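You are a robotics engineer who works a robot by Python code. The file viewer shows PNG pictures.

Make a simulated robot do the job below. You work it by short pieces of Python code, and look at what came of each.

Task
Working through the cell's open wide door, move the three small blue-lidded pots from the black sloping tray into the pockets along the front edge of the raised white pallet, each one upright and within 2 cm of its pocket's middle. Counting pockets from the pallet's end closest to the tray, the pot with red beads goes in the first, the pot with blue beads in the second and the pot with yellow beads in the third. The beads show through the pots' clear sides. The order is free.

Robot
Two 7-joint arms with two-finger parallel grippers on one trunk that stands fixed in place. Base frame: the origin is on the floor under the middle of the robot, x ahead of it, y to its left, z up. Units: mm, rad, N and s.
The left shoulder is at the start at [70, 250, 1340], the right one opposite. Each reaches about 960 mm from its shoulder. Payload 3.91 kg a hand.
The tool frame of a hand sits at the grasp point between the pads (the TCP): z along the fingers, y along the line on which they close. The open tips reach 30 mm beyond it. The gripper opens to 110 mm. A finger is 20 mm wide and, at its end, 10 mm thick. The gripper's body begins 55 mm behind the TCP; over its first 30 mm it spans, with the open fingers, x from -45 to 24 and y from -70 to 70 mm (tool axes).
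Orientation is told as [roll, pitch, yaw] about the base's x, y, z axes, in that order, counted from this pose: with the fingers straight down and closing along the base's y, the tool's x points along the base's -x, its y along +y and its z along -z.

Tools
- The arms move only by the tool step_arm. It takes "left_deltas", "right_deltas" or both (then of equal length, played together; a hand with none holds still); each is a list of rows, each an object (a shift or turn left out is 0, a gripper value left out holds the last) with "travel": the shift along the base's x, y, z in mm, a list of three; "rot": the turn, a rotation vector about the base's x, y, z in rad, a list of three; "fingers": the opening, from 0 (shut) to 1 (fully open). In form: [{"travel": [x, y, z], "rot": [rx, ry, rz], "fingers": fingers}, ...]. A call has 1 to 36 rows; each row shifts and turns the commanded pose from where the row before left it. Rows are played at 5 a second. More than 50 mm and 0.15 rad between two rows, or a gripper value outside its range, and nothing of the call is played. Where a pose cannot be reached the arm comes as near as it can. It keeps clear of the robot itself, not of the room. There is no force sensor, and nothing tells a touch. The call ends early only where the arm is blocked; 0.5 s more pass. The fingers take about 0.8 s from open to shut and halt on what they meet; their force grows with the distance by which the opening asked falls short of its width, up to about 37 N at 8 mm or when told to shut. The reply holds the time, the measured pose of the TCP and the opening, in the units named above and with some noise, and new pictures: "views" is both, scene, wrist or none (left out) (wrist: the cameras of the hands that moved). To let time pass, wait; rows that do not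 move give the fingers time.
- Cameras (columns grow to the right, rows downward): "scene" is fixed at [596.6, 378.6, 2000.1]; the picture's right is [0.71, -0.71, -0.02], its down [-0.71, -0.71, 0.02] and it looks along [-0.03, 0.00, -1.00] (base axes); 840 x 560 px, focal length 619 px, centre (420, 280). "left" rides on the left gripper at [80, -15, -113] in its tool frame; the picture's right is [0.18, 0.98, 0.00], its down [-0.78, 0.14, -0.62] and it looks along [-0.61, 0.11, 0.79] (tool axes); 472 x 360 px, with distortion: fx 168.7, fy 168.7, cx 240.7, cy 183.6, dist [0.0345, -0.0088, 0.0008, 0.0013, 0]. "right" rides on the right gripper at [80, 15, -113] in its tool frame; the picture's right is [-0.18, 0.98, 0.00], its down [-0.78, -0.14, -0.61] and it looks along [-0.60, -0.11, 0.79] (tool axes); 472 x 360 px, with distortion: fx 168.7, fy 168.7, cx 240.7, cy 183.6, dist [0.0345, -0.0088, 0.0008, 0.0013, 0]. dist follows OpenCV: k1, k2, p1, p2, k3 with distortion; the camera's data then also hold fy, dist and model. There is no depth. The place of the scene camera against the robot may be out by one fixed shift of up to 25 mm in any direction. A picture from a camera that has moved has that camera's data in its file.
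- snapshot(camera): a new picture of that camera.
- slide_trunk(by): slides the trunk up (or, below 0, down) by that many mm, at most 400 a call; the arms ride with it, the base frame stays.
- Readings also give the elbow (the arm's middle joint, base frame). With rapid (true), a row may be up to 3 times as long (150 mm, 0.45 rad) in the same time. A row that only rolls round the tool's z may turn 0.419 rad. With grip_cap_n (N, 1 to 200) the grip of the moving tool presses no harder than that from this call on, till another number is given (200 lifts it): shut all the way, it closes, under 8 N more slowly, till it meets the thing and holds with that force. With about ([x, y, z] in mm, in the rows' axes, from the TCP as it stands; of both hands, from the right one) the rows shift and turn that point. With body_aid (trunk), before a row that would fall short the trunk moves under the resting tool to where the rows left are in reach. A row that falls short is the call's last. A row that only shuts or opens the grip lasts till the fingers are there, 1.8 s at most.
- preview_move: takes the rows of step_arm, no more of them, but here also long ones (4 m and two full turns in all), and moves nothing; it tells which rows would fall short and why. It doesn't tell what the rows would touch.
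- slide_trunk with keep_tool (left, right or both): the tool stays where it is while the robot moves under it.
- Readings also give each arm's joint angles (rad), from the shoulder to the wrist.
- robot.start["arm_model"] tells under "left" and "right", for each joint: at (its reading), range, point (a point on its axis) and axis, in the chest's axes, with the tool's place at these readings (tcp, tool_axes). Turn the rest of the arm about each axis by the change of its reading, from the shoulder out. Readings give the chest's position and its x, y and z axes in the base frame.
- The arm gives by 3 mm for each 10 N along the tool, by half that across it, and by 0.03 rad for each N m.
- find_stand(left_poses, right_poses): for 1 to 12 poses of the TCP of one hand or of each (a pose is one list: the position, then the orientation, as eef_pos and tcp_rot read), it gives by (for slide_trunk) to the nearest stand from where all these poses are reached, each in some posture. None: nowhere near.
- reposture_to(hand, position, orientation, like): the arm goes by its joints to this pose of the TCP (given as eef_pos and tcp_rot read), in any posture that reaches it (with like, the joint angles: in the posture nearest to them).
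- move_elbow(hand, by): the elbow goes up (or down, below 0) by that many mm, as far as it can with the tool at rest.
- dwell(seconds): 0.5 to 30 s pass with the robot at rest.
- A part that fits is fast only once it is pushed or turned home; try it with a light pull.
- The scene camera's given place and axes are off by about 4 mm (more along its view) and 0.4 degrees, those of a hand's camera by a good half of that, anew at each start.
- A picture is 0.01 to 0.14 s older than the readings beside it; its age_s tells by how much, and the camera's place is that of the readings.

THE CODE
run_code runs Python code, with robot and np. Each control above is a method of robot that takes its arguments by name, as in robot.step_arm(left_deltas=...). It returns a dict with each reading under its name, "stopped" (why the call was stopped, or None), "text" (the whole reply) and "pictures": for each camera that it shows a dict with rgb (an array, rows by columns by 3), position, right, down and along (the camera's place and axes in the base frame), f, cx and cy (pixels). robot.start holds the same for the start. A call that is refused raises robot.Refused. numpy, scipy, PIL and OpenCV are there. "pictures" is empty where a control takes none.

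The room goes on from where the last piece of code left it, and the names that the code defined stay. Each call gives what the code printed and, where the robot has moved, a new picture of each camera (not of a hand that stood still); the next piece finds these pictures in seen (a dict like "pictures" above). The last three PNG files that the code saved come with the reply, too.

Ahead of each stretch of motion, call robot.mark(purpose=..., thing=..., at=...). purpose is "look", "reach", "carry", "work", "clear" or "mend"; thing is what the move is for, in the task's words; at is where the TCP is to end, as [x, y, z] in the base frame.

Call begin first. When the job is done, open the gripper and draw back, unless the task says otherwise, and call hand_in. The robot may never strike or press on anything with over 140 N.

Request:
begin()

```text
The code runs in /workdir/runs/start0.
clock: 0.0
left_eef_pos: [406.6, 517.4, 1324.8]
left_tcp_rot: [-0.001, -0.001, 0.002]
left_grip_width: 110.2
left_joint angles: [0.293, 1.85, -0.005, 1.967, 1.936, -1.731, 0.384]
left_elbow: [59.0, 633.3, 1450.9]
right_eef_pos: [423.6, 20.9, 1316.8]
right_tcp_rot: [0.0, 0.0, -0.001]
right_grip_width: 110.0
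right_joint angles: [1.702, 0.257, -1.237, 1.93, -1.316, 1.862, -1.408]
right_elbow: [458.9, -331.5, 1394.9]
trunk travel left (down, up): [-775.0, 165.0]
chest position: [4.4, 2.9, 1339.2]
chest axes: [[1.0, 0.0, -0.003], [0.0, 1.0, -0.0018], [0.003, 0.0018, 1.0]]
at 0 s; pictures: scene, right, left
```

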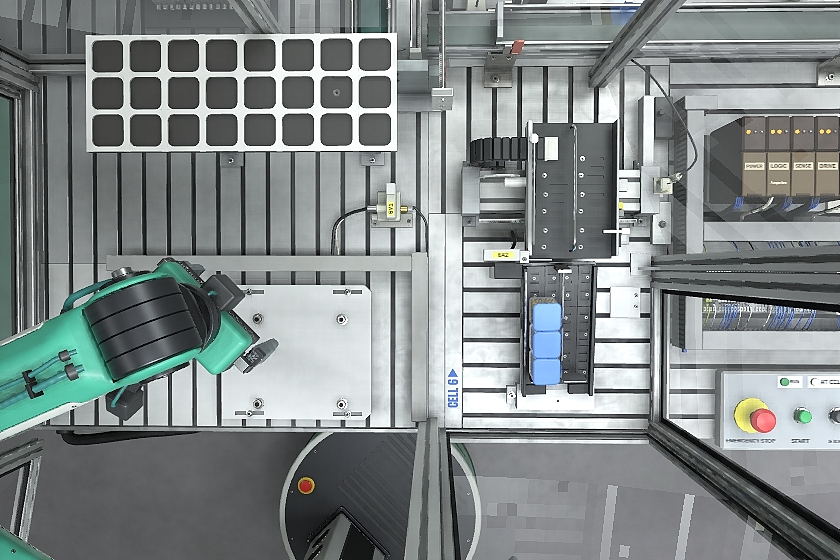

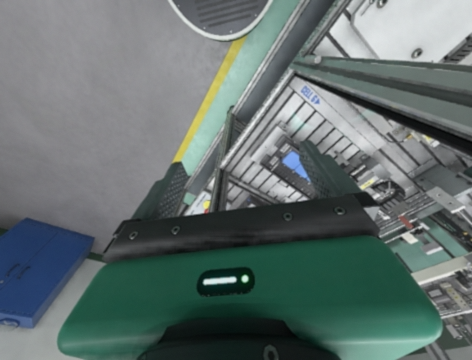

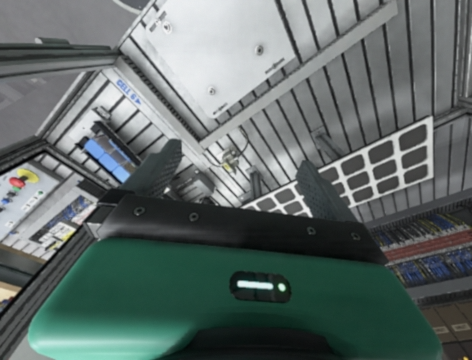

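```python
import numpy as np, cv2, json
from PIL import Image
s=robot.start
for k,v in s.items():
    if k!='pictures': print(k, v)
for k,p in s['pictures'].items():
    print(k,{a:(b if a!='rgb' else b.shape) for a,b in p.items()})
P=s['pictures']
def up(img,box,sc,name):
    x0,y0,x1,y1=box
    c=cv2.resize(img[y0:y1,x0:x1],None,fx=sc,fy=sc,interpolation=cv2.INTER_CUBIC)
    Image.fromarray(c).save(name)
up(P['scene']['rgb'],(0,0,840,560),2,'a.png')
up(P['scene']['rgb'],(470,230,650,430),6,'b.png')
up(P['left']['rgb'],(0,0,472,360),3,'c.png')
```

```text
stopped None
text clock: 0.0
left_eef_pos: [406.6, 517.4, 1324.8]
left_tcp_rot: [-0.001, -0.001, 0.002]
left_grip_width: 110.2
left_joint angles: [0.293, 1.85, -0.005, 1.967, 1.936, -1.731, 0.384]
left_elbow: [59.0, 633.3, 1450.9]
right_eef_pos: [423.6, 20.9, 1316.8]
right_tcp_rot: [0.0, 0.0, -0.001]
right_grip_width: 110.0
right_joint angles: [1.702, 0.257, -1.237, 1.93, -1.316, 1.862, -1.408]
right_elbow: [458.9, -331.5, 1394.9]
trunk travel left (down, up): [-775.0, 165.0]
chest position: [4.4, 2.9, 1339.2]
chest axes: [[1.0, 0.0, -0.003], [0.0, 1.0, -0.0018], [0.003, 0.0018, 1.0]]
clock 0.0
left_eef_pos [406.6, 517.4, 1324.8]
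left_tcp_rot [-0.001, -0.001, 0.002]
left_grip_width 110.2
left_joint angles [0.293, 1.85, -0.005, 1.967, 1.936, -1.731, 0.384]
left_elbow [59.0, 633.3, 1450.9]
right_eef_pos [423.6, 20.9, 1316.8]
right_tcp_rot [0.0, 0.0, -0.001]
right_grip_width 110.0
right_joint angles [1.702, 0.257, -1.237, 1.93, -1.316, 1.862, -1.408]
right_elbow [458.9, -331.5, 1394.9]
trunk travel left (down, up) [-775.0, 165.0]
chest position [4.4, 2.9, 1339.2]
chest axes [[1.0, 0.0, -0.003], [0.0, 1.0, -0.0018], [0.003, 0.0018, 1.0]]
arm_model {'left': {'at': [0.29374, 1.85022, -0.00436, 1.96664, 1.93557, -1.73102, 0.3845], 'range': [[-1.15192, 2.96706], [-0.40143, 2.56563], [-2.56563, 2.56563], [0.03491, 2.51327], [-2.86234, 2.86234], [-2.00713, 2.00713], [-3.00197, 3.00197]], 'point': [[66.0, 172.0, 0.8], [66.0, 247.6, 1.0], [56.3, 362.9, 32.8], [52.9, 631.9, 112.9], [167.1, 605.8, 139.4], [397.2, 512.8, 180.6], [397.5, 512.9, 125.6]], 'axis': [[0.0, -1.0, -0.0018], [0.9563, -0.0005, 0.2923], [0.0806, -0.9608, -0.2654], [0.2768, 0.2774, -0.92], [-0.9146, 0.3699, -0.1636], [-0.3742, -0.9273, -0.0044], [-0.0054, -0.0026, 1.0]], 'slides': [False, False, False, False, False, False, False], 'tcp': [398.2, 513.3, -9.4], 'tool_axes': [[-1.0, -0.001, -0.0054], [-0.001, 1.0, 0.0025], [0.0054, 0.0026, -1.0]]}, 'right': {'at': [1.70222, 0.25726, -1.23831, 1.93103, -1.31598, 1.86157, -1.40883], 'range': [[-1.15192, 2.96706], [-0.40143, 2.56563], [-2.56563, 2.56563], [0.03491, 2.51327], [-2.86234, 2.86234], [-2.00713, 2.00713], [-3.00197, 3.00197]], 'point': [[66.0, -176.8, 0.2], [66.0, -252.4, 0.1], [181.0, -283.0, 15.6], [453.3, -336.0, 58.9], [454.1, -222.5, 98.0], [414.9, 15.2, 170.7], [415.2, 15.4, 115.7]], 'axis': [[0.0, -1.0, -0.0018], [0.1341, 0.0018, -0.991], [0.9584, -0.2546, 0.1292], [-0.209, -0.3174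, 0.925], [-0.1559, 0.9446, 0.2889], [-0.9869, -0.1611, -0.0058], [0.0053, 0.0032, -1.0]], 'slides': [False, False, False, False, False, False, False], 'tcp': [415.9, 15.8, -19.3], 'tool_axes': [[-1.0, 0.0003, -0.0053], [0.0002, 1.0, 0.0032], [0.0053, 0.0032, -1.0]]}}
scene {'position': array([ 596.6,  378.6, 2000.1]), 'right': array([ 0.7069, -0.7069, -0.0214]), 'down': array([-0.7067, -0.7073,  0.0187]), 'along': array([-0.0283,  0.0019, -0.9996]), 'f': 619.2, 'cx': 420.0, 'cy': 280.0, 'age_s': 0.047, 'rgb': (560, 840, 3)}
right {'position': array([ 342.1,   34.9, 1431. ]), 'right': array([ 0.1786,  0.9839, -0.0014]), 'down': array([ 0.7765, -0.1401,  0.6143]), 'along': array([ 0.6042, -0.1108, -0.789 ]), 'f': 168.7, 'cx': 240.7, 'cy': 183.6, 'fy': 168.7, 'dist': array([ 0.0345, -0.0088,  0.0008,  0.0013,  0.    ]), 'model': 'radial', 'age_s': 0.029, 'rgb': (360, 472, 3)}
left {'position': array([ 325.8,  504.4, 1437.3]), 'right': array([-1.788e-01,  9.839e-01, -9.000e-04]), 'down': array([0.776 , 0.1416, 0.6147]), 'along': array([ 0.6049,  0.1091, -0.7888]), 'f': 168.7, 'cx': 240.7, 'cy': 183.6, 'fy': 168.7, 'dist': array([ 0.0345, -0.0088,  0.0008,  0.0013,  0.    ]), 'model': 'radial', 'age_s': 0.03, 'rgb': (360, 472, 3)}
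at 0 s; pictures: a.png, b.png, c.png
```

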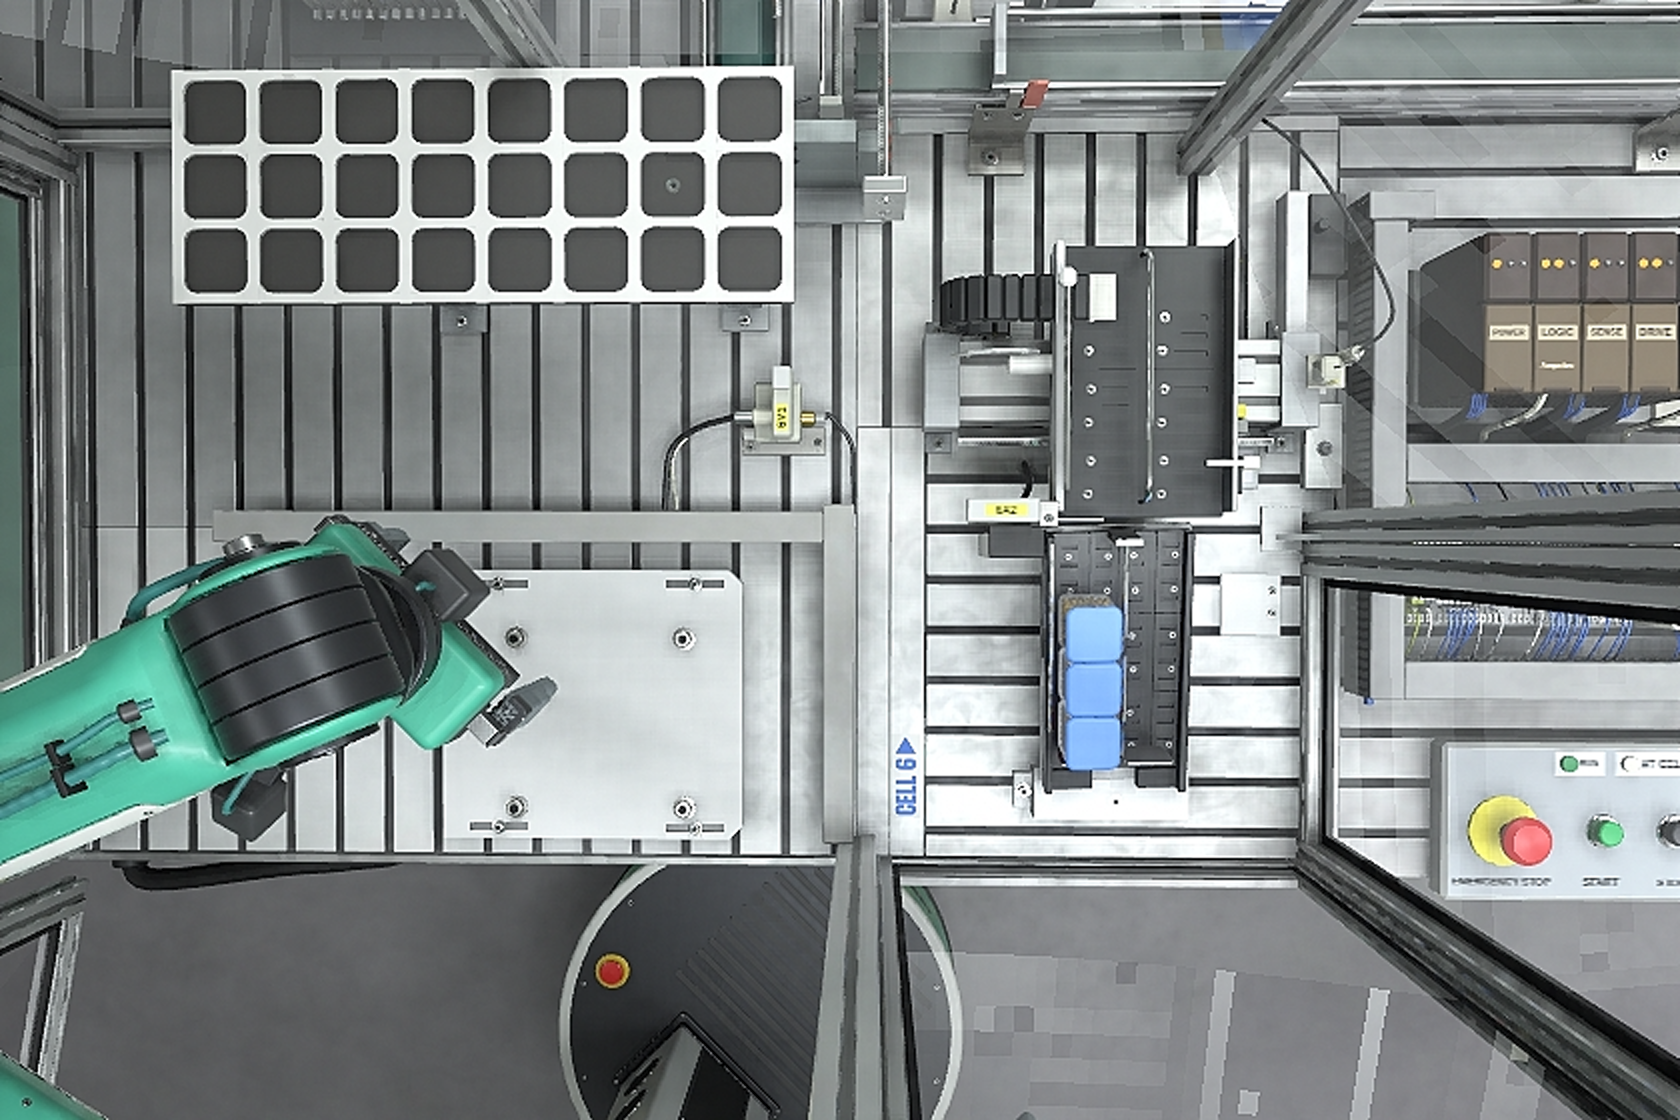

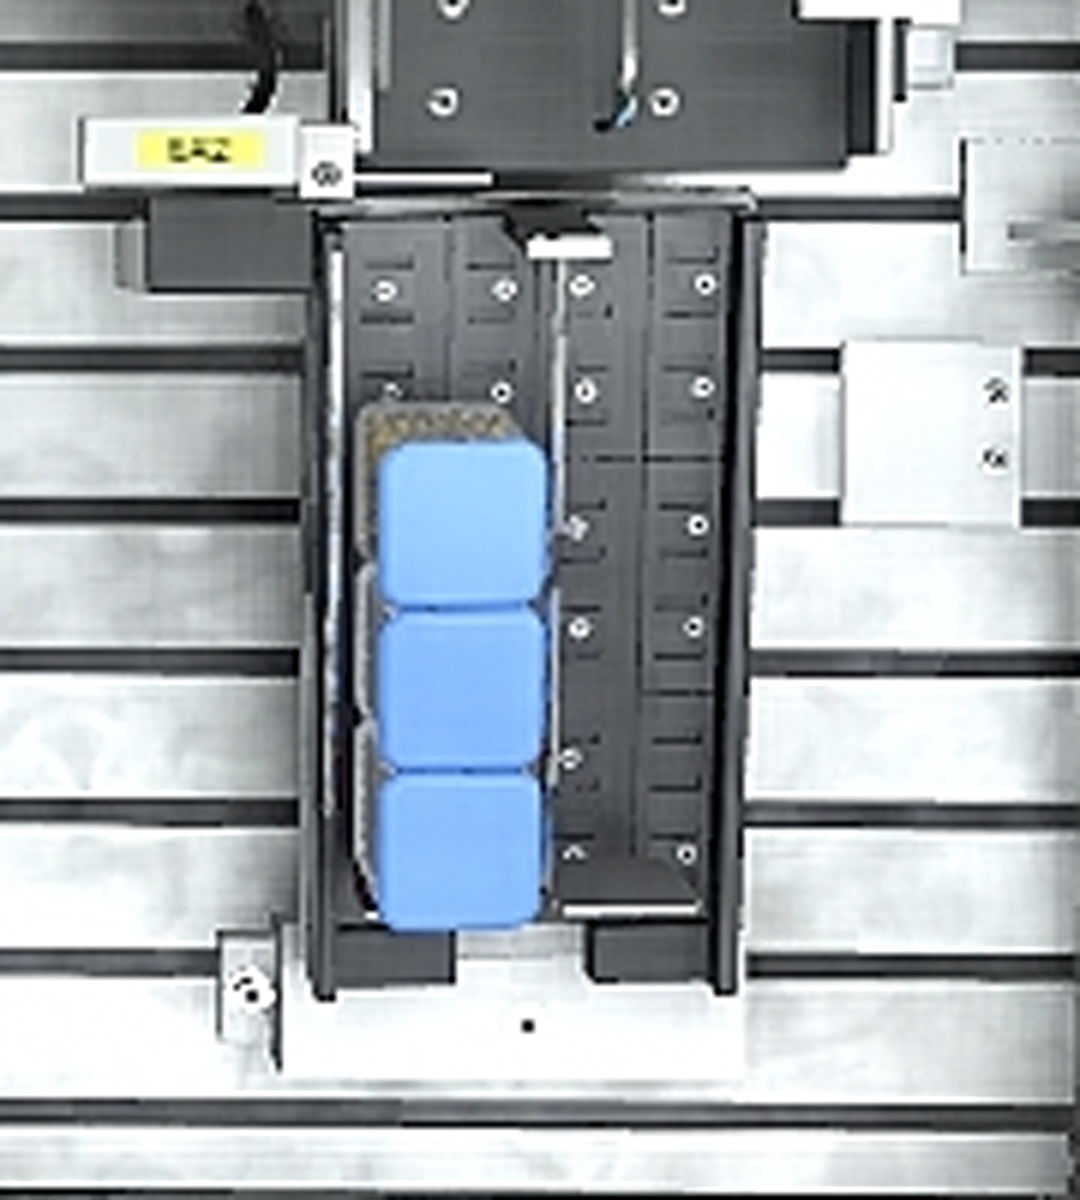

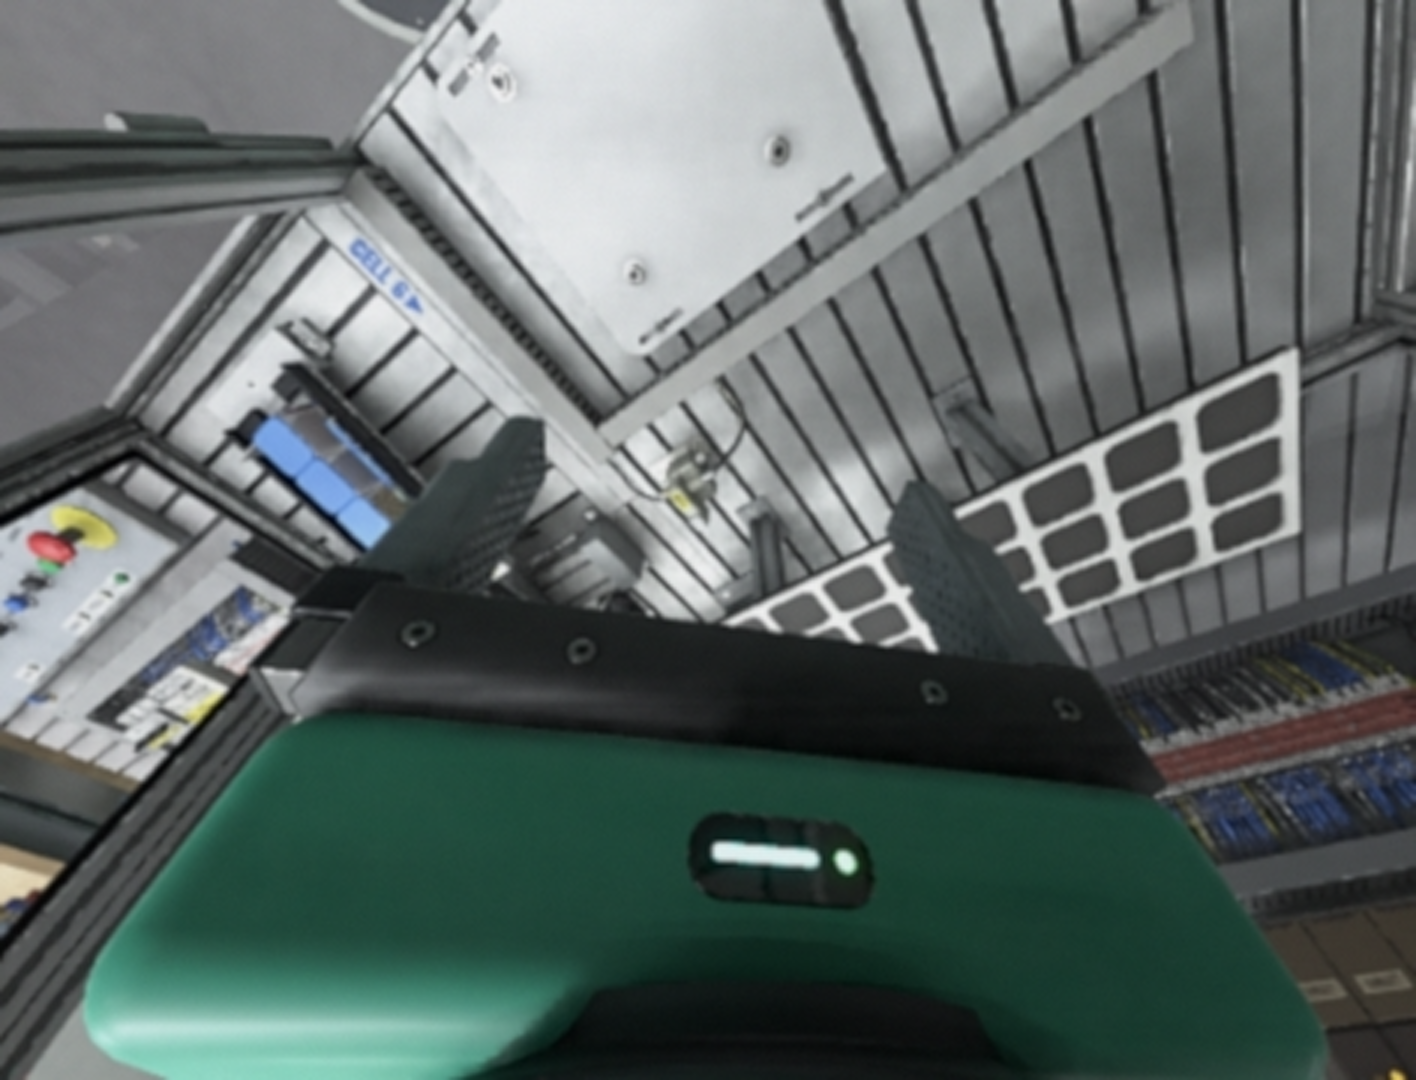

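```python
def ray(p,uv):
    u,v=uv
    if 'dist' in p:
        K=np.array([[p['f'],0,p['cx']],[0,p['fy'],p['cy']],[0,0,1]])
        n=cv2.undistortPointsIter(np.array([[[u,v]]],float),K,np.array(p['dist']),None,None,(3,100,1e-9))[0,0]
    else: n=np.array([(u-p['cx'])/p['f'],(v-p['cy'])/p['f']])
    d=n[0]*np.array(p['right'])+n[1]*np.array(p['down'])+np.array(p['along'])
    return np.array(p['position'],float),d/np.linalg.norm(d)
def proj(p,X):
    X=np.atleast_2d(X)-np.array(p['position'])
    c=np.stack([X@p['right'],X@p['down'],X@p['along']],1)
    if 'dist' in p:
        K=np.array([[p['f'],0,p['cx']],[0,p['fy'],p['cy']],[0,0,1]])
        return cv2.projectPoints(c,np.zeros(3),np.zeros(3),K,np.array(p['dist']))[0][:,0]
    return np.stack([p['cx']+p['f']*c[:,0]/c[:,2],p['cy']+p['f']*c[:,1]/c[:,2]],1)
def tri(obs):
    A=np.zeros((3,3));b=np.zeros(3)
    for p,uv in obs:
        o,d=ray(p,uv);M=np.eye(3)-np.outer(d,d);A+=M;b+=M@o
    X=np.linalg.solve(A,b)
    return X,[np.round(proj(p,X)[0]-uv,1) for p,uv in obs]
def onz(p,uv,z):
    o,d=ray(p,uv);return o+d*(z-o[2])/d[2]
r2=np.sqrt(.5)
C=np.array([[r2,-r2,0],[r2,r2,0],[0,0,1]])  # base->cell (u,v,z)
def toc(X): return np.asarray(X,float)@C.T
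def tob(U): return np.asarray(U,float)@C
def grid(img,box,sc,name,step=10):
    x0,y0,x1,y1=box
    c=cv2.resize(img[y0:y1,x0:x1],None,fx=sc,fy=sc,interpolation=cv2.INTER_CUBIC).copy()
    for x in range((x0//step+1)*step,x1,step):
        X=int((x-x0+.5)*sc);cv2.line(c,(X,0),(X,8),(255,255,0),1);cv2.putText(c,str(x),(X-12,22),0,.4,(255,0,0),1)
    for y in range((y0//step+1)*step,y1,step):
        Y=int((y-y0+.5)*sc);cv2.line(c,(0,Y),(8,Y),(255,255,0),1);cv2.putText(c,str(y),(10,Y+4),0,.4,(255,0,0),1)
    Image.fromarray(c).save(name)
np.set_printoptions(precision=1,suppress=True)
grid(P['left']['rgb'],(40,80,180,210),8,'a.png')
grid(P['right']['rgb'],(220,40,400,220),6,'b.png')
up(P['right']['rgb'],(0,0,472,360),3,'c.png')
```

```text
at 0 s; pictures: a.png, b.png, c.png
```

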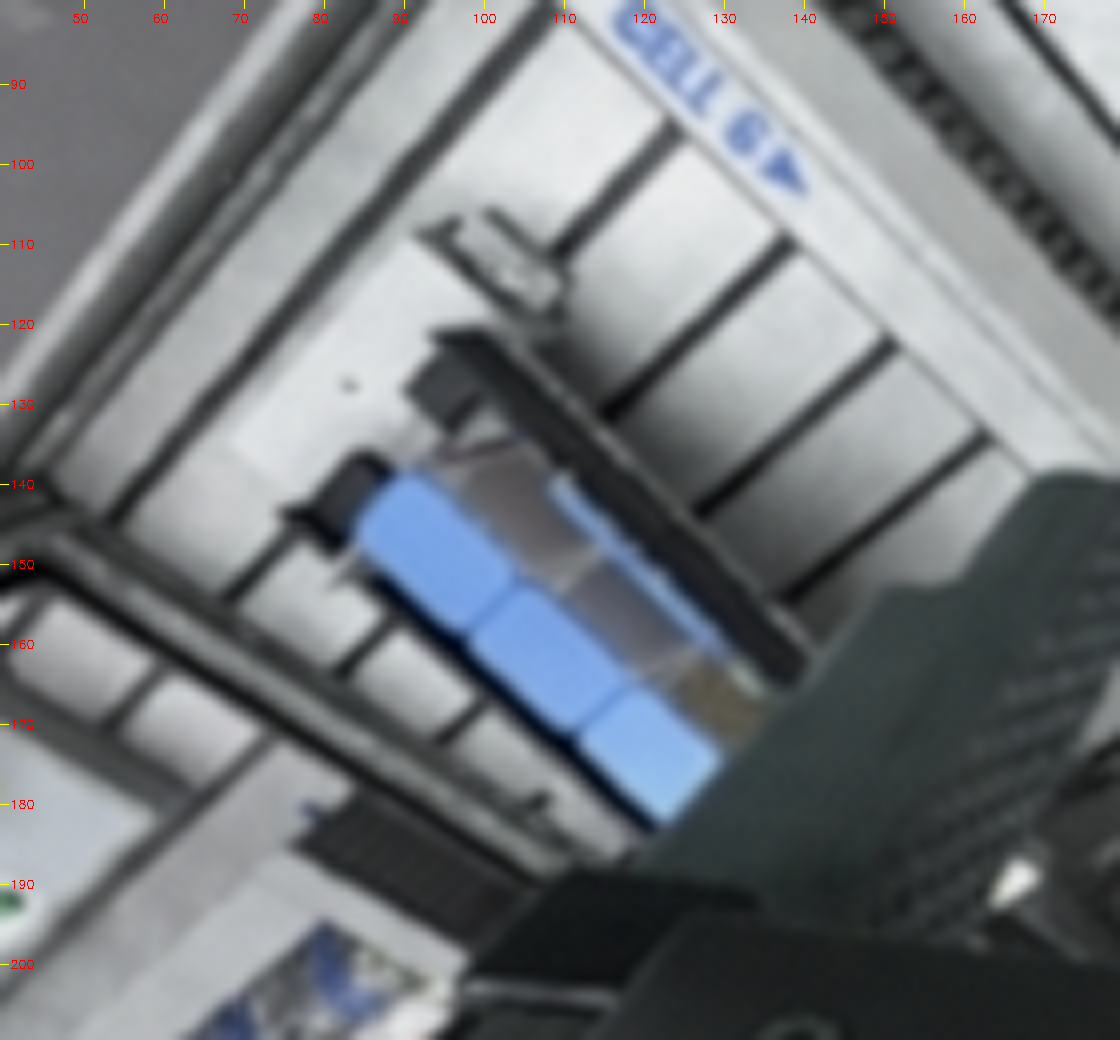

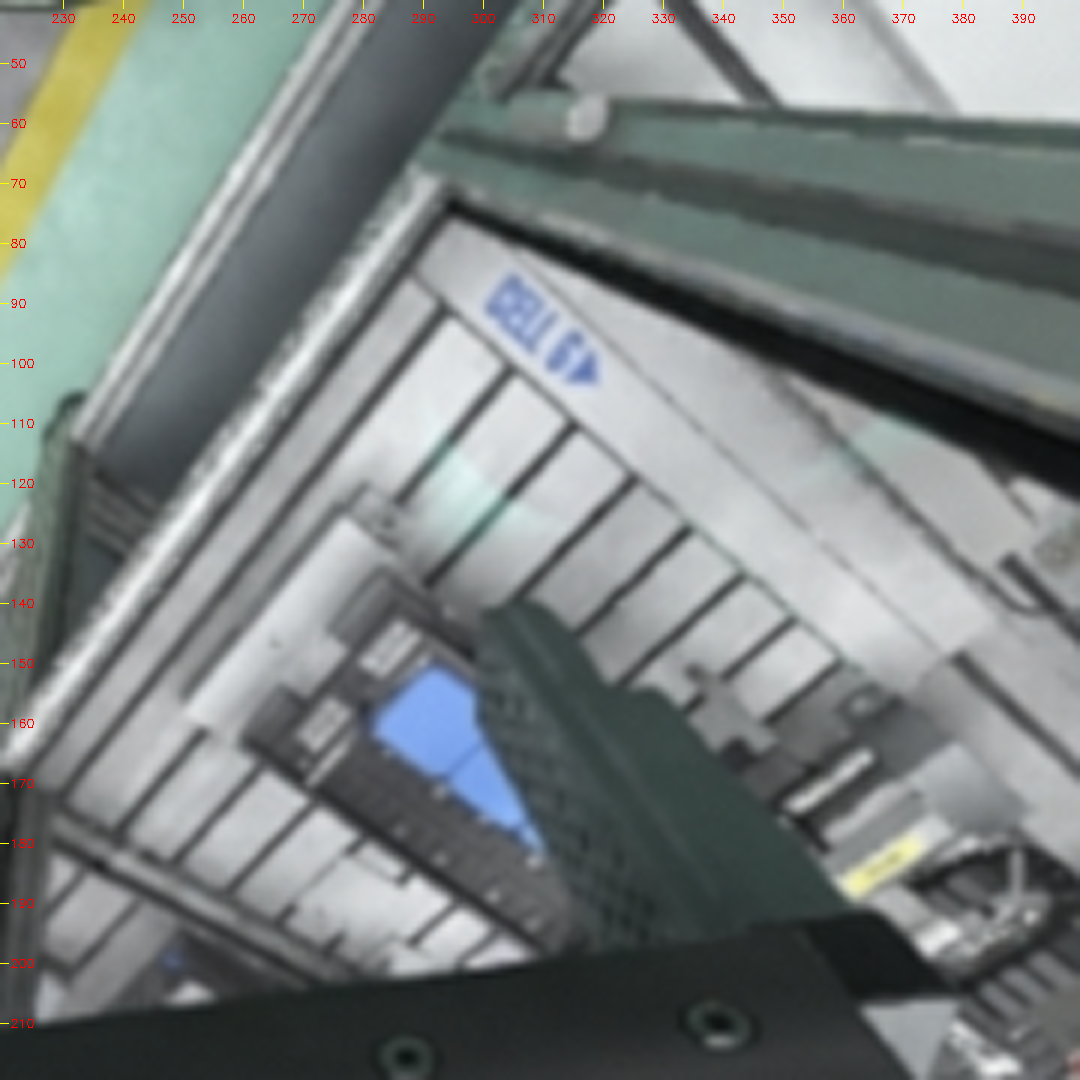

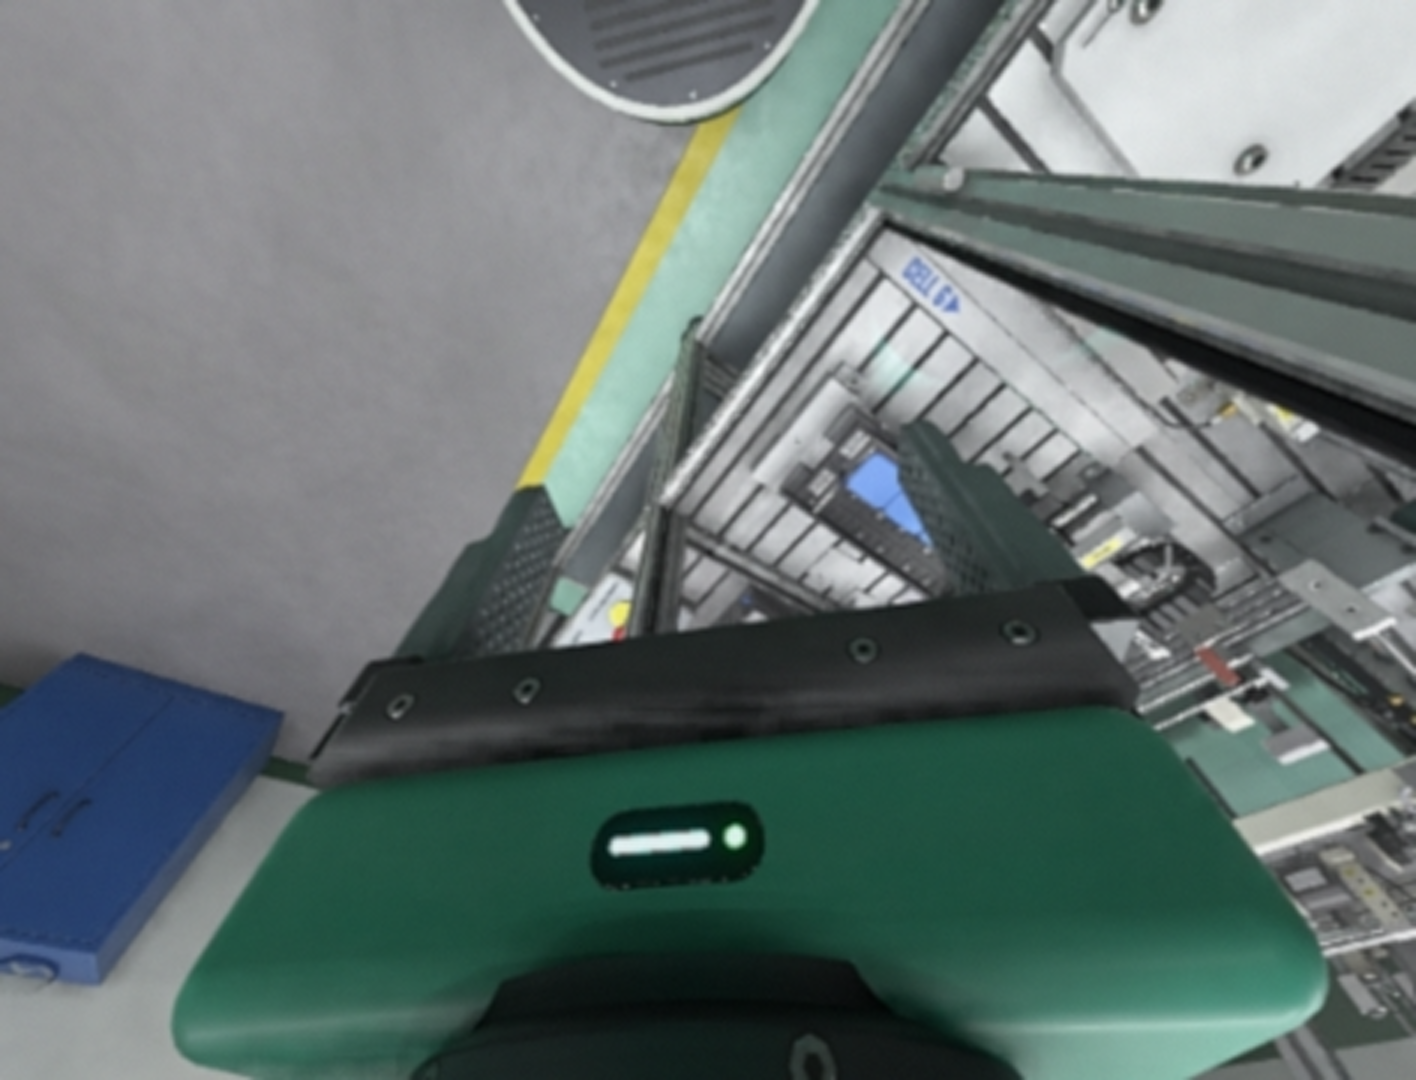

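```python
S,L,R=P['scene'],P['left'],P['right']
pts={'arrow':[(S,(452.8,368.3)),(L,(140.5,103.8)),(R,(319.5,103.5))],
'dot':[(S,(557.6,400.4)),(L,(83.1,127.6)),(R,(265.2,146.6))],
'bolt1':[(S,(340.8,318.8)),(L,(211.3,90.3)),(R,(416.3,52.3))],
'bolt2':[(S,(340.8,403.3)),(L,(166.3,27)),(R,(381.3,2.3))],
'bolt3':[(S,(257.3,318.3)),(L,(259,49.7))],
'palFL':[(S,(86.3,151.3)),(L,(432.3,115.3))],
'palBL':[(S,(85.8,34.8)),(L,(433,177.3))],
'lid1':[(S,(546.3,371.2)),(L,(94,148.5)),(R,(290.5,160))],
'lid2':[(S,(546.6,344.5)),(L,(107.5,161.5))],
'lid3':[(S,(546.8,316.8)),(L,(120.5,174))],
'estop':[(S,(763,421)),(L,(17,182))],
}
for k,o in pts.items():
    X,e=tri(o);print(k,X,toc(X),e)
    if len(o)==3:
        X,e=tri(o[1:]);print('    hands only',X,toc(X),e, proj(S,X)-o[0][1])
print(toc(s['left_eef_pos']),toc(s['left_elbow']),toc([70,250,1340]),toc(s['right_eef_pos']),toc(s['right_elbow']),toc([70,-250,1340]))
grid(S['rgb'],(270,10,470,170),6,'a.png')
grid(S['rgb'],(380,380,700,560),4,'b.png')
grid(L['rgb'],(230,90,472,230),6,'c.png')
```

```text
arrow [498.4 233.7 902.2] [187.2 517.7 902.2] [array([-1. , -3.1]), array([-1.9, -0.5]), array([-0.4, -0.6])]
    hands only [500.9 236.5 897.9] [186.9 521.4 897.9] [array([0. , 0.3]), array([ 0. , -0.3])] [[-1.2 -5.6]]
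dot [590.6  68.6 928.6] [369.1 466.1 928.6] [array([-0.1, -2.7]), array([-1.8, -0.6]), array([-0.1, -0.5])]
    hands only [594.2  69.1 924. ] [371.3 469.  924. ] [array([0. , 0.1]), array([-0. , -0.1])] [[ 0.7 -5. ]]
bolt1 [421.8 435.7 919.5] [ -9.8 606.3 919.5] [array([-1.2, -2.9]), array([-1.8, -0.7]), array([ 0. , -0.6])]
    hands only [423.6 439.9 914.7] [-11.5 610.6 914.7] [array([-0.,  0.]), array([ 0. , -0.1])] [[-1.7 -5.5]]
bolt2 [317.4 329.7 919.7] [ -8.7 457.6 919.7] [array([-0.3, -2.8]), array([-1.7, -0.3]), array([ 0.2, -2.1])]
    hands only [318.7 332.3 916.2] [ -9.6 460.4 916.2] [array([0.1, 1. ]), array([ 0.3, -1.1])] [[-0.5 -4.8]]
bolt3 [316.2 541.3 914.9] [-159.2  606.3  914.9] [array([-1.6, -2.7]), array([-2.1, -1.3])]
palFL [ 360.3  852.4 1117.7] [-348.   857.5 1117.7] [array([-2.5,  0.2]), array([-2.8,  1. ])]
palBL [ 478.1  971.9 1114.8] [-349.2 1025.3 1114.8] [array([-2.9, -0.1]), array([-2.5,  0.4])]
lid1 [612.3 134.  997.2] [338.2 527.7 997.2] [array([ 0.7, -2.7]), array([-1.9, -0.9]), array([ 0.4, -0.6])]
    hands only [617.2 134.1 992.3] [341.6 531.2 992.3] [array([-0., -0.]), array([0., 0.])] [[ 2.3 -5.3]]
lid2 [ 641.2  167.9 1009.2] [ 334.7  572.2 1009.2] [array([-0.3, -2.5]), array([-1.6, -0.8])]
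lid3 [ 671.6  201.4 1020.7] [ 332.5  617.3 1020.7] [array([-0.5, -2.5]), array([-1.5, -0.7])]
estop [ 806.3 -178.6  973.8] [696.4 443.8 973.8] [array([-0.2, -3.2]), array([-2.1, -0.8])]
[ -78.3  653.4 1324.8] [-406.1  489.5 1450.9] [-127.3  226.3 1340. ] [ 284.8  314.3 1316.8] [ 558.9   90.1 1394.9] [ 226.3 -127.3 1340. ]
at 0 s; pictures: a.png, b.png, c.png
```

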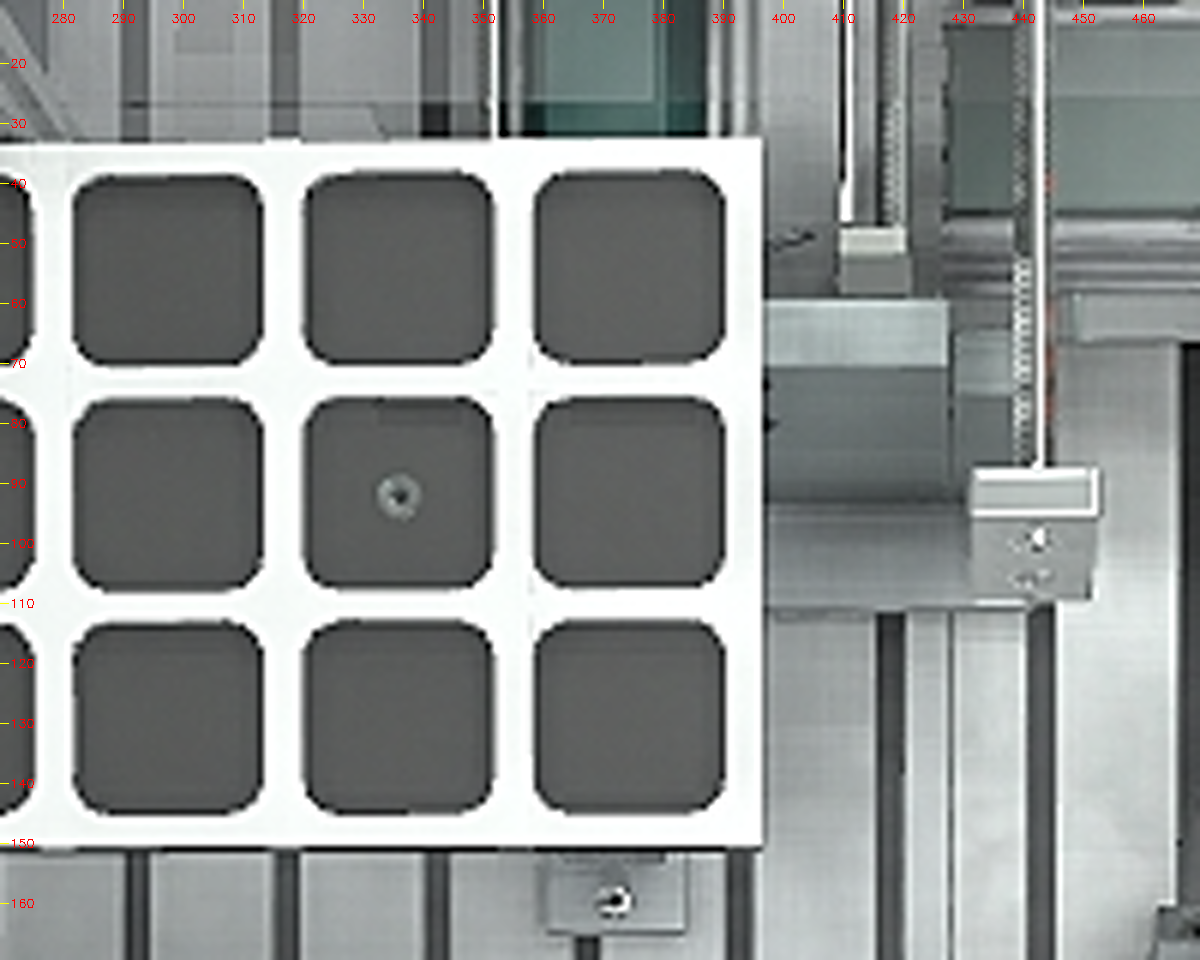

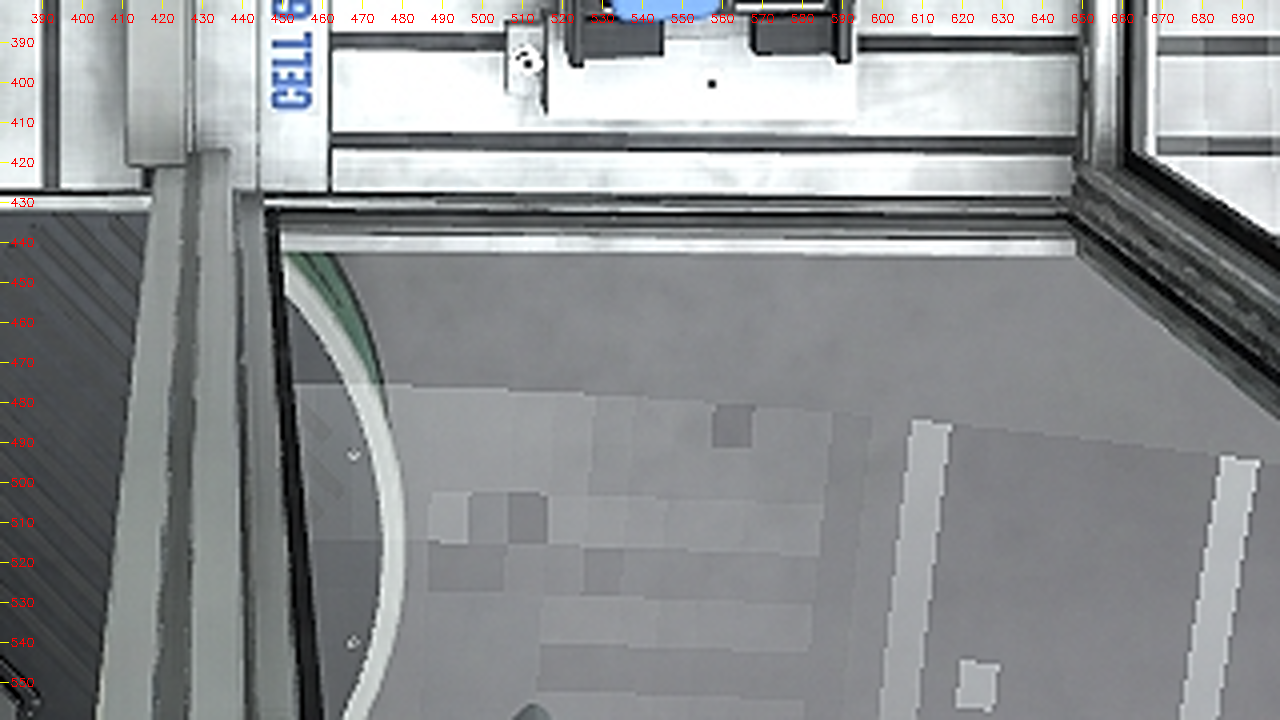

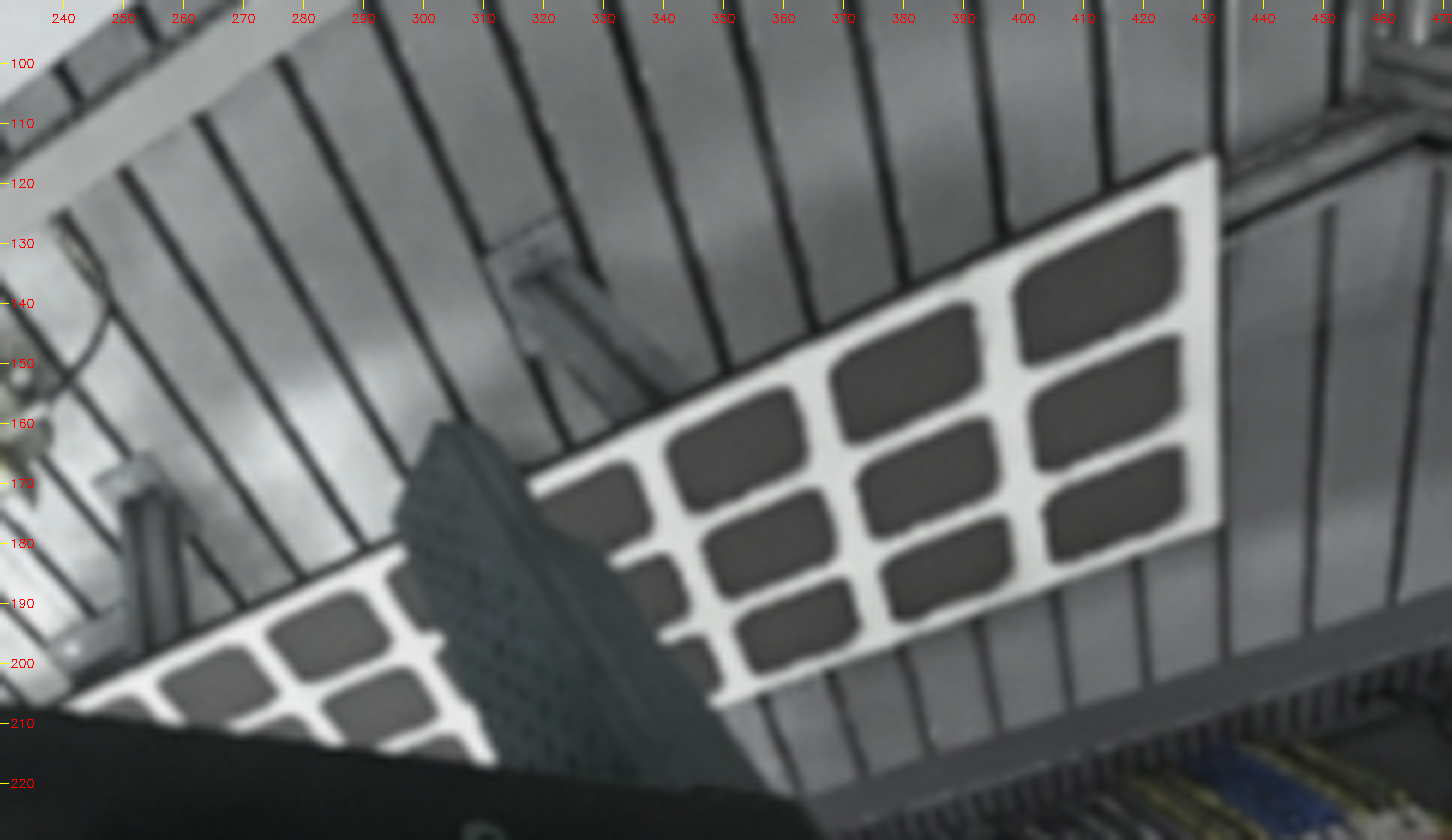

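```python
from scipy.optimize import least_squares
from scipy.spatial.transform import Rotation as Rot
def adj(p,dx,rv):
    q=dict(p);Rm=Rot.from_rotvec(rv).as_matrix()
    q['position']=np.array(p['position'])+dx
    for k in('right','down','along'): q[k]=Rm@np.array(p[k])
    return q
names=list(pts)
X0=np.array([tri(pts[k])[0] for k in names])
def unpack(x):
    return {id(S):adj(S,x[0:3],x[3:6]),id(L):adj(L,x[6:9],x[9:12]),id(R):adj(R,x[12:15],x[15:18])},x[18:].reshape(-1,3)
def res(x):
    cams,X=unpack(x);r=[]
    for k,Xi in zip(names,X):
        for p,uv in pts[k]: r+=list((proj(cams[id(p)],Xi)[0]-uv)/0.6)
    r+=list(x[0:3]/13)+list(x[3:6]/.005)+list(x[6:9]/2)+list(x[9:12]/.004)+list(x[12:15]/2)+list(x[15:18]/.004)
    return np.array(r)
o=least_squares(res,np.r_[np.zeros(18),X0.ravel()],x_scale='jac')
cams,X=unpack(o.x);print(o.x[:3],o.x[3:6]*1e3,o.x[6:9],o.x[9:12]*1e3,o.cost)
for k,Xi in zip(names,X): print(k,toc(Xi))
S2=cams[id(S)]
for n,uv,z in [('postBL',(418,421),930),('postBR',(437,417),900),('doorL',(446,431),925),('doorR',(647,432),925),('doorR2',(648,442),925),('table edge',(400,429),900),('side',(660,400),925),('leftpost',(35,70),900),('leftfront',(40,428),900),('p1',(374.2,129),1112),('p2',(335.8,129),1112),('p3',(297.3,129.3),1112)]:
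    print(n,toc(onz(S2,uv,z)))
# post edges from the scene camera and the left one: planes through vertical lines
def vline(obs):
    A=[];b=[]
    for p,uv in obs:
        o_,d=ray(p,uv);o_=toc(o_);d=toc(d);n=np.array([-d[1],d[0]]);n/=np.linalg.norm(n);A.append(n);b.append(n@o_[:2])
    return np.linalg.lstsq(np.array(A),np.array(b),rcond=None)[0]
print('post back right',vline([(S2,(445,555)),(L,(0,77))]),'post front left',vline([(S2,(403.5,555)),(L,(0,44))]))
am=s['arm_model']['left']
def fk(q,chest=None):
    cp,ca=chest if chest else (np.array(s['chest position']),np.array(s['chest axes']))
    Rm=np.eye(3);t=np.zeros(3);out=[]
    for i in range(7):
        p_=np.array(am['point'][i]);a=np.array(am['axis'][i]);a=a/np.linalg.norm(a)
        out.append(Rm@p_+t)
        Ri=Rot.from_rotvec(a*(q[i]-am['at'][i])).as_matrix()
        t=Rm@(p_-Ri@p_)+t;Rm=Rm@Ri
    out.append(Rm@np.array(am['tcp'])+t)
    return np.array(out)@ca+cp, ca.T@Rm@np.array(am['tool_axes']).T
print(fk(s['left_joint angles']))
# gripper body corners in the tool frame
Lt={'position':np.array([80,-15,-113.]),'right':np.array([.18,.98,0]),'down':np.array([-.78,.14,-.62]),'along':np.array([-.61,.11,.79]),'f':168.7,'fy':168.7,'cx':240.7,'cy':183.6,'dist':L['dist']}
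for uv in [(29,333),(440,350),(104,238),(386,265),(178,140),(168,140),(304,161)]:
    o_,d=ray(Lt,uv);print(uv,[o_+d*(x-o_[0])/d[0] for x in (10,24,32)])
im=L['rgb'].astype(float)
for uv in [(104,141),(116,156),(130,168)]: print(im[uv[1]-2:uv[1]+3,uv[0]-2:uv[0]+3].mean((0,1)))
```

```text
[4.7 3.9 9.9] [ 3.7 -1.1  1.6] [ 0.5 -0.4 -1. ] [-1.1 -0.3 -0.6] 5.054159545039678
arrow [187.2 520.5 899.5]
dot [370.5 468.8 925. ]
bolt1 [-11.5 609.7 917.3]
bolt2 [-10.  459.9 917.9]
bolt3 [-160.4  610.4  916.3]
palFL [-361.9  871.6 1100.6]
palBL [-360.7 1042.9 1101.8]
lid1 [338.8 531.  994.3]
lid2 [ 336.1  576.3 1007.4]
lid3 [ 334.2  621.8 1018.4]
estop [702.3 446.4 969.6]
postBL [126.6 432.2 930. ]
postBR [160.  432.3 900. ]
doorL [175.7 413.7 925. ]
doorR [526.1 414.6 925. ]
doorR2 [528.  397.1 925. ]
table edge [ 93.4 410.2 900. ]
side [548.2 470.8 925. ]
leftpost [-568.7 1057.4  900. ]
leftfront [-564.6  407.   900. ]
p1 [  67.2  900.4 1112. ]
p2 [  11.4  900.6 1112. ]
p3 [ -44.7  900.4 1112. ]
post back right [165.5 422.4] post front left [124.  407.4]
(array([[  70.4,  174.9, 1339.5],
       [  70.4,  250.5, 1339.6],
       [  60.8,  365.9, 1371.2],
       [  57.7,  635. , 1450.7],
       [ 172.1,  609. , 1476.8],
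       [ 402.3,  516. , 1517.1],
       [ 402.4,  516. , 1462.1],
       [ 402.4,  516. , 1327.1]]), array([[-1., -0.,  0.],
       [-0.,  1.,  0.],
       [-0.,  0., -1.]]))
(29, 333) [array([  10. ,  -60.1, -100.9]), array([  24. ,  -51.1, -103.3]), array([  32. ,  -45.9, -104.7])]
(440, 350) [array([  10. ,   67.8, -100.7]), array([  24. ,   51.3, -103.1]), array([  32. ,   41.8, -104.5])]
(104, 238) [array([ 10. , -58.8, -71.4]), array([ 24. , -50.1, -79.7]), array([ 32. , -45.1, -84.5])]
(386, 265) [array([ 10. ,  69.5, -70.6]), array([ 24. ,  52.6, -79.1]), array([ 32.,  43., -84.])]
(178, 140) [array([ 10. , -57.4,  26.7]), array([ 24. , -49. ,  -1.3]), array([ 32. , -44.1, -17.2])]
(168, 140) [array([ 10. , -64.7,  23.5]), array([ 24. , -54.8,  -3.8]), array([ 32. , -49.1, -19.4])]
(304, 161) [array([10. , 57.8, 26.2]), array([24. , 43.3, -1.7]), array([ 32. ,  34.9, -17.6])]
[86.6 84.8 87.6]
[ 90.1  94.8 108.8]
[89.  87.2 78.4]
at 0 s; pictures: none, as the robot has not moved
```

```python
R0=np.diag([-1.,1,-1])
def Rtool(rpy): return Rot.from_euler('xyz',rpy).as_matrix()@R0
def rpy_of(Rm): return Rot.from_matrix(Rm@R0.T).as_euler('xyz')
def Rz(deg): return Rot.from_euler('z',deg,degrees=True).as_matrix()
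U=tob([1,0,0]);V=tob([0,1,0])
def Rax(a,deg): return Rot.from_rotvec(np.array(a)*np.radians(deg)).as_matrix()
lo,hi=np.array(am['range']).T
def segd(a,b,pt):
    a,b=a[:2],b[:2];t=np.clip((pt-a)@(b-a)/((b-a)@(b-a)),0,1);return np.linalg.norm(a+t*(b-a)-pt)
def clear(Pj):
    c=toc(Pj);corn=[np.array(k,float) for k in [(124,405),(124,440),(170,440),(180,420)]]
    return min(segd(c[i],c[j],k) for i,j in[(1,3),(3,5)] for k in corn)
def ik(pos,Rm,q0,ez=None,w=1e-2):
    def f(q):
        Pj,Rq=fk(q)
        r=list(Pj[-1]-pos)+list(300*Rot.from_matrix(Rq@Rm.T).as_rotvec())+list(w*(q-q0))
        if ez is not None:r.append((Pj[3,2]-ez)*.3)
        return r
    o=least_squares(f,np.clip(q0,lo+1e-3,hi-1e-3),bounds=(lo,hi));return o.x,o.cost
q0=np.array(s['left_joint angles'])
Rpick=Rz(-135)@R0
Rplace=Rz(90)@Rax(U,-15)@Rpick
print(toc(Rplace.T))
for n,pos,Rm in[('top',[334,622,1025],Rpick),('low',[339,531,1000],Rpick),('hover',[339,531,1150],Rpick),('p1',[66,903,1150],Rplace),('p3',[-46,903,1150],Rplace)]:
    for ez in(1100,1200,1300,1400,1480):
        q,c=ik(tob(pos),Rm,q0,ez);Pj,_=fk(q)
        print(n,ez,round(c,1),np.round(q,2).tolist(),toc(Pj[3]),round(clear(Pj)))
def rows_between(p0,Ra,p1,Rb,n,f=None):
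    rv=Rot.from_matrix(Rb@Ra.T).as_rotvec()
    return [dict(travel=((p1-p0)/n).tolist(),rot=(rv/n).tolist()) for i in range(n)]
pv=robot.preview_move(left_deltas=rows_between(np.array(s['left_eef_pos']),Rtool(s['left_tcp_rot']),tob([334,622,1120]),Rpick,18))
print(pv)
```

```text
[[-1.   0.  -0.3]
 [ 0.   1.  -0. ]
 [ 0.3 -0.  -1. ]]
top 1100 0.0 [0.85, 0.34, -0.63, 1.38, 0.72, -1.93, -1.82] [  -4.2  523.3 1100. ] 116
top 1200 0.0 [1.14, 0.55, -1.2, 1.38, 1.19, -1.63, -1.61] [ -35.   590.7 1200. ] 164
top 1300 4202.6 [-1.15, 2.57, 0.69, 1.64, 1.94, -0.83, -1.57] [ -48.2  599.1 1464.7] 169
top 1400 3170.7 [-1.15, 2.57, 0.69, 1.64, 1.94, -0.83, -1.56] [ -48.2  599.1 1464.7] 169
top 1480 2993.1 [-1.15, 2.57, 0.69, 1.64, 1.94, -0.83, -1.56] [ -48.2  599.1 1464.7] 169
low 1100 0.0 [0.85, 0.39, -0.88, 1.56, 0.87, -1.85, -1.53] [ -20.5  529.5 1100. ] 90
low 1200 0.0 [1.16, 0.53, -1.36, 1.56, 1.21, -1.56, -1.36] [ -27.   588.6 1200. ] 116
low 1300 0.0 [1.47, 0.52, -1.82, 1.56, 1.49, -1.27, -1.3] [  -6.7  606.7 1300. ] 125
low 1400 0.0 [1.77, 0.39, -2.28, 1.56, 1.8, -0.95, -1.33] [  38.7  586.2 1400. ] 120
low 1480 20.3 [1.92, 0.22, -2.57, 1.56, 2.11, -0.73, -1.44] [  83.   545.8 1459.5] 92
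hover 1100 312.9 [1.08, 0.43, -0.88, 1.65, 1.11, -2.01, -1.4] [   0.5  569.6 1176.5] 110
hover 1200 0.0 [1.15, 0.45, -0.96, 1.63, 1.19, -1.98, -1.37] [  -0.6  580.2 1200. ] 114
hover 1300 0.0 [1.45, 0.56, -1.4, 1.63, 1.47, -1.68, -1.3] [ -20.7  610.9 1300. ] 125
hover 1400 832.7 [-1.15, 2.57, 1.02, 1.74, 1.88, -1.16, -1.35] [ -45.6  596.6 1470.1] 118
hover 1480 615.6 [-1.15, 2.57, 1.02, 1.74, 1.88, -1.16, -1.35] [ -45.6  596.6 1470.2] 118
p1 1100 174.2 [0.96, 0.53, 0.24, 1.06, 0.38, -2.01, -1.17] [ -68.1  579.1 1158.3] 213
p1 1200 0.0 [0.99, 0.8, -0.27, 1.02, 0.94, -1.83, -0.95] [-152.2  601.4 1200. ] 263
p1 1300 0.0 [1.35, 1.05, -1.2, 1.02, 1.57, -1.5, -0.84] [-214.8  615.7 1300. ] 284
p1 1400 23.7 [-1.15, 2.17, 0.74, 1.03, 2.25, -1.14, -0.96] [-197.5  612.4 1422.6] 279
p1 1480 0.0 [-1.0, 2.37, 0.21, 1.02, 2.77, -1.01, -1.18] [-141.7  601.7 1480. ] 258
p3 1100 161.1 [0.8, 0.77, 0.2, 1.13, 0.68, -2.01, -1.17] [-173.4  579.8 1155.9] 272
p3 1200 0.0 [0.82, 0.98, -0.16, 1.1, 1.07, -1.85, -1.03] [-234.6  586.6 1200. ] 292
p3 1300 0.0 [1.23, 1.24, -1.08, 1.1, 1.61, -1.52, -0.95] [-291.1  590.2 1300. ] 302
p3 1400 0.0 [2.05, 1.2, -2.33, 1.1, 2.09, -1.23, -1.04] [-283.4  590.7 1400. ] 301
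p3 1480 0.0 [-0.84, 2.18, 0.11, 1.1, 2.65, -1.03, -1.27] [-226.1  588.7 1480. ] 289
{'stopped': None, 'text': 'left hand would fall short: row 17, 18 (row 17: joint 1, 2 at its end (1 is at the shoulder); short by 16.0 mm and 0.07 rad; another posture of the arm reaches the last pose; with body_aid the robot looks for a place from which the rows are in reach)', 'left hand would fall short': 'row 17, 18 (row 17: joint 1, 2 at its end (1 is at the shoulder); short by 16.0 mm and 0.07 rad; another posture of the arm reaches the last pose; with body_aid the robot looks for a place from which the rows are in reach)', 'pictures': {}}
at 0 s; pictures: scene
```

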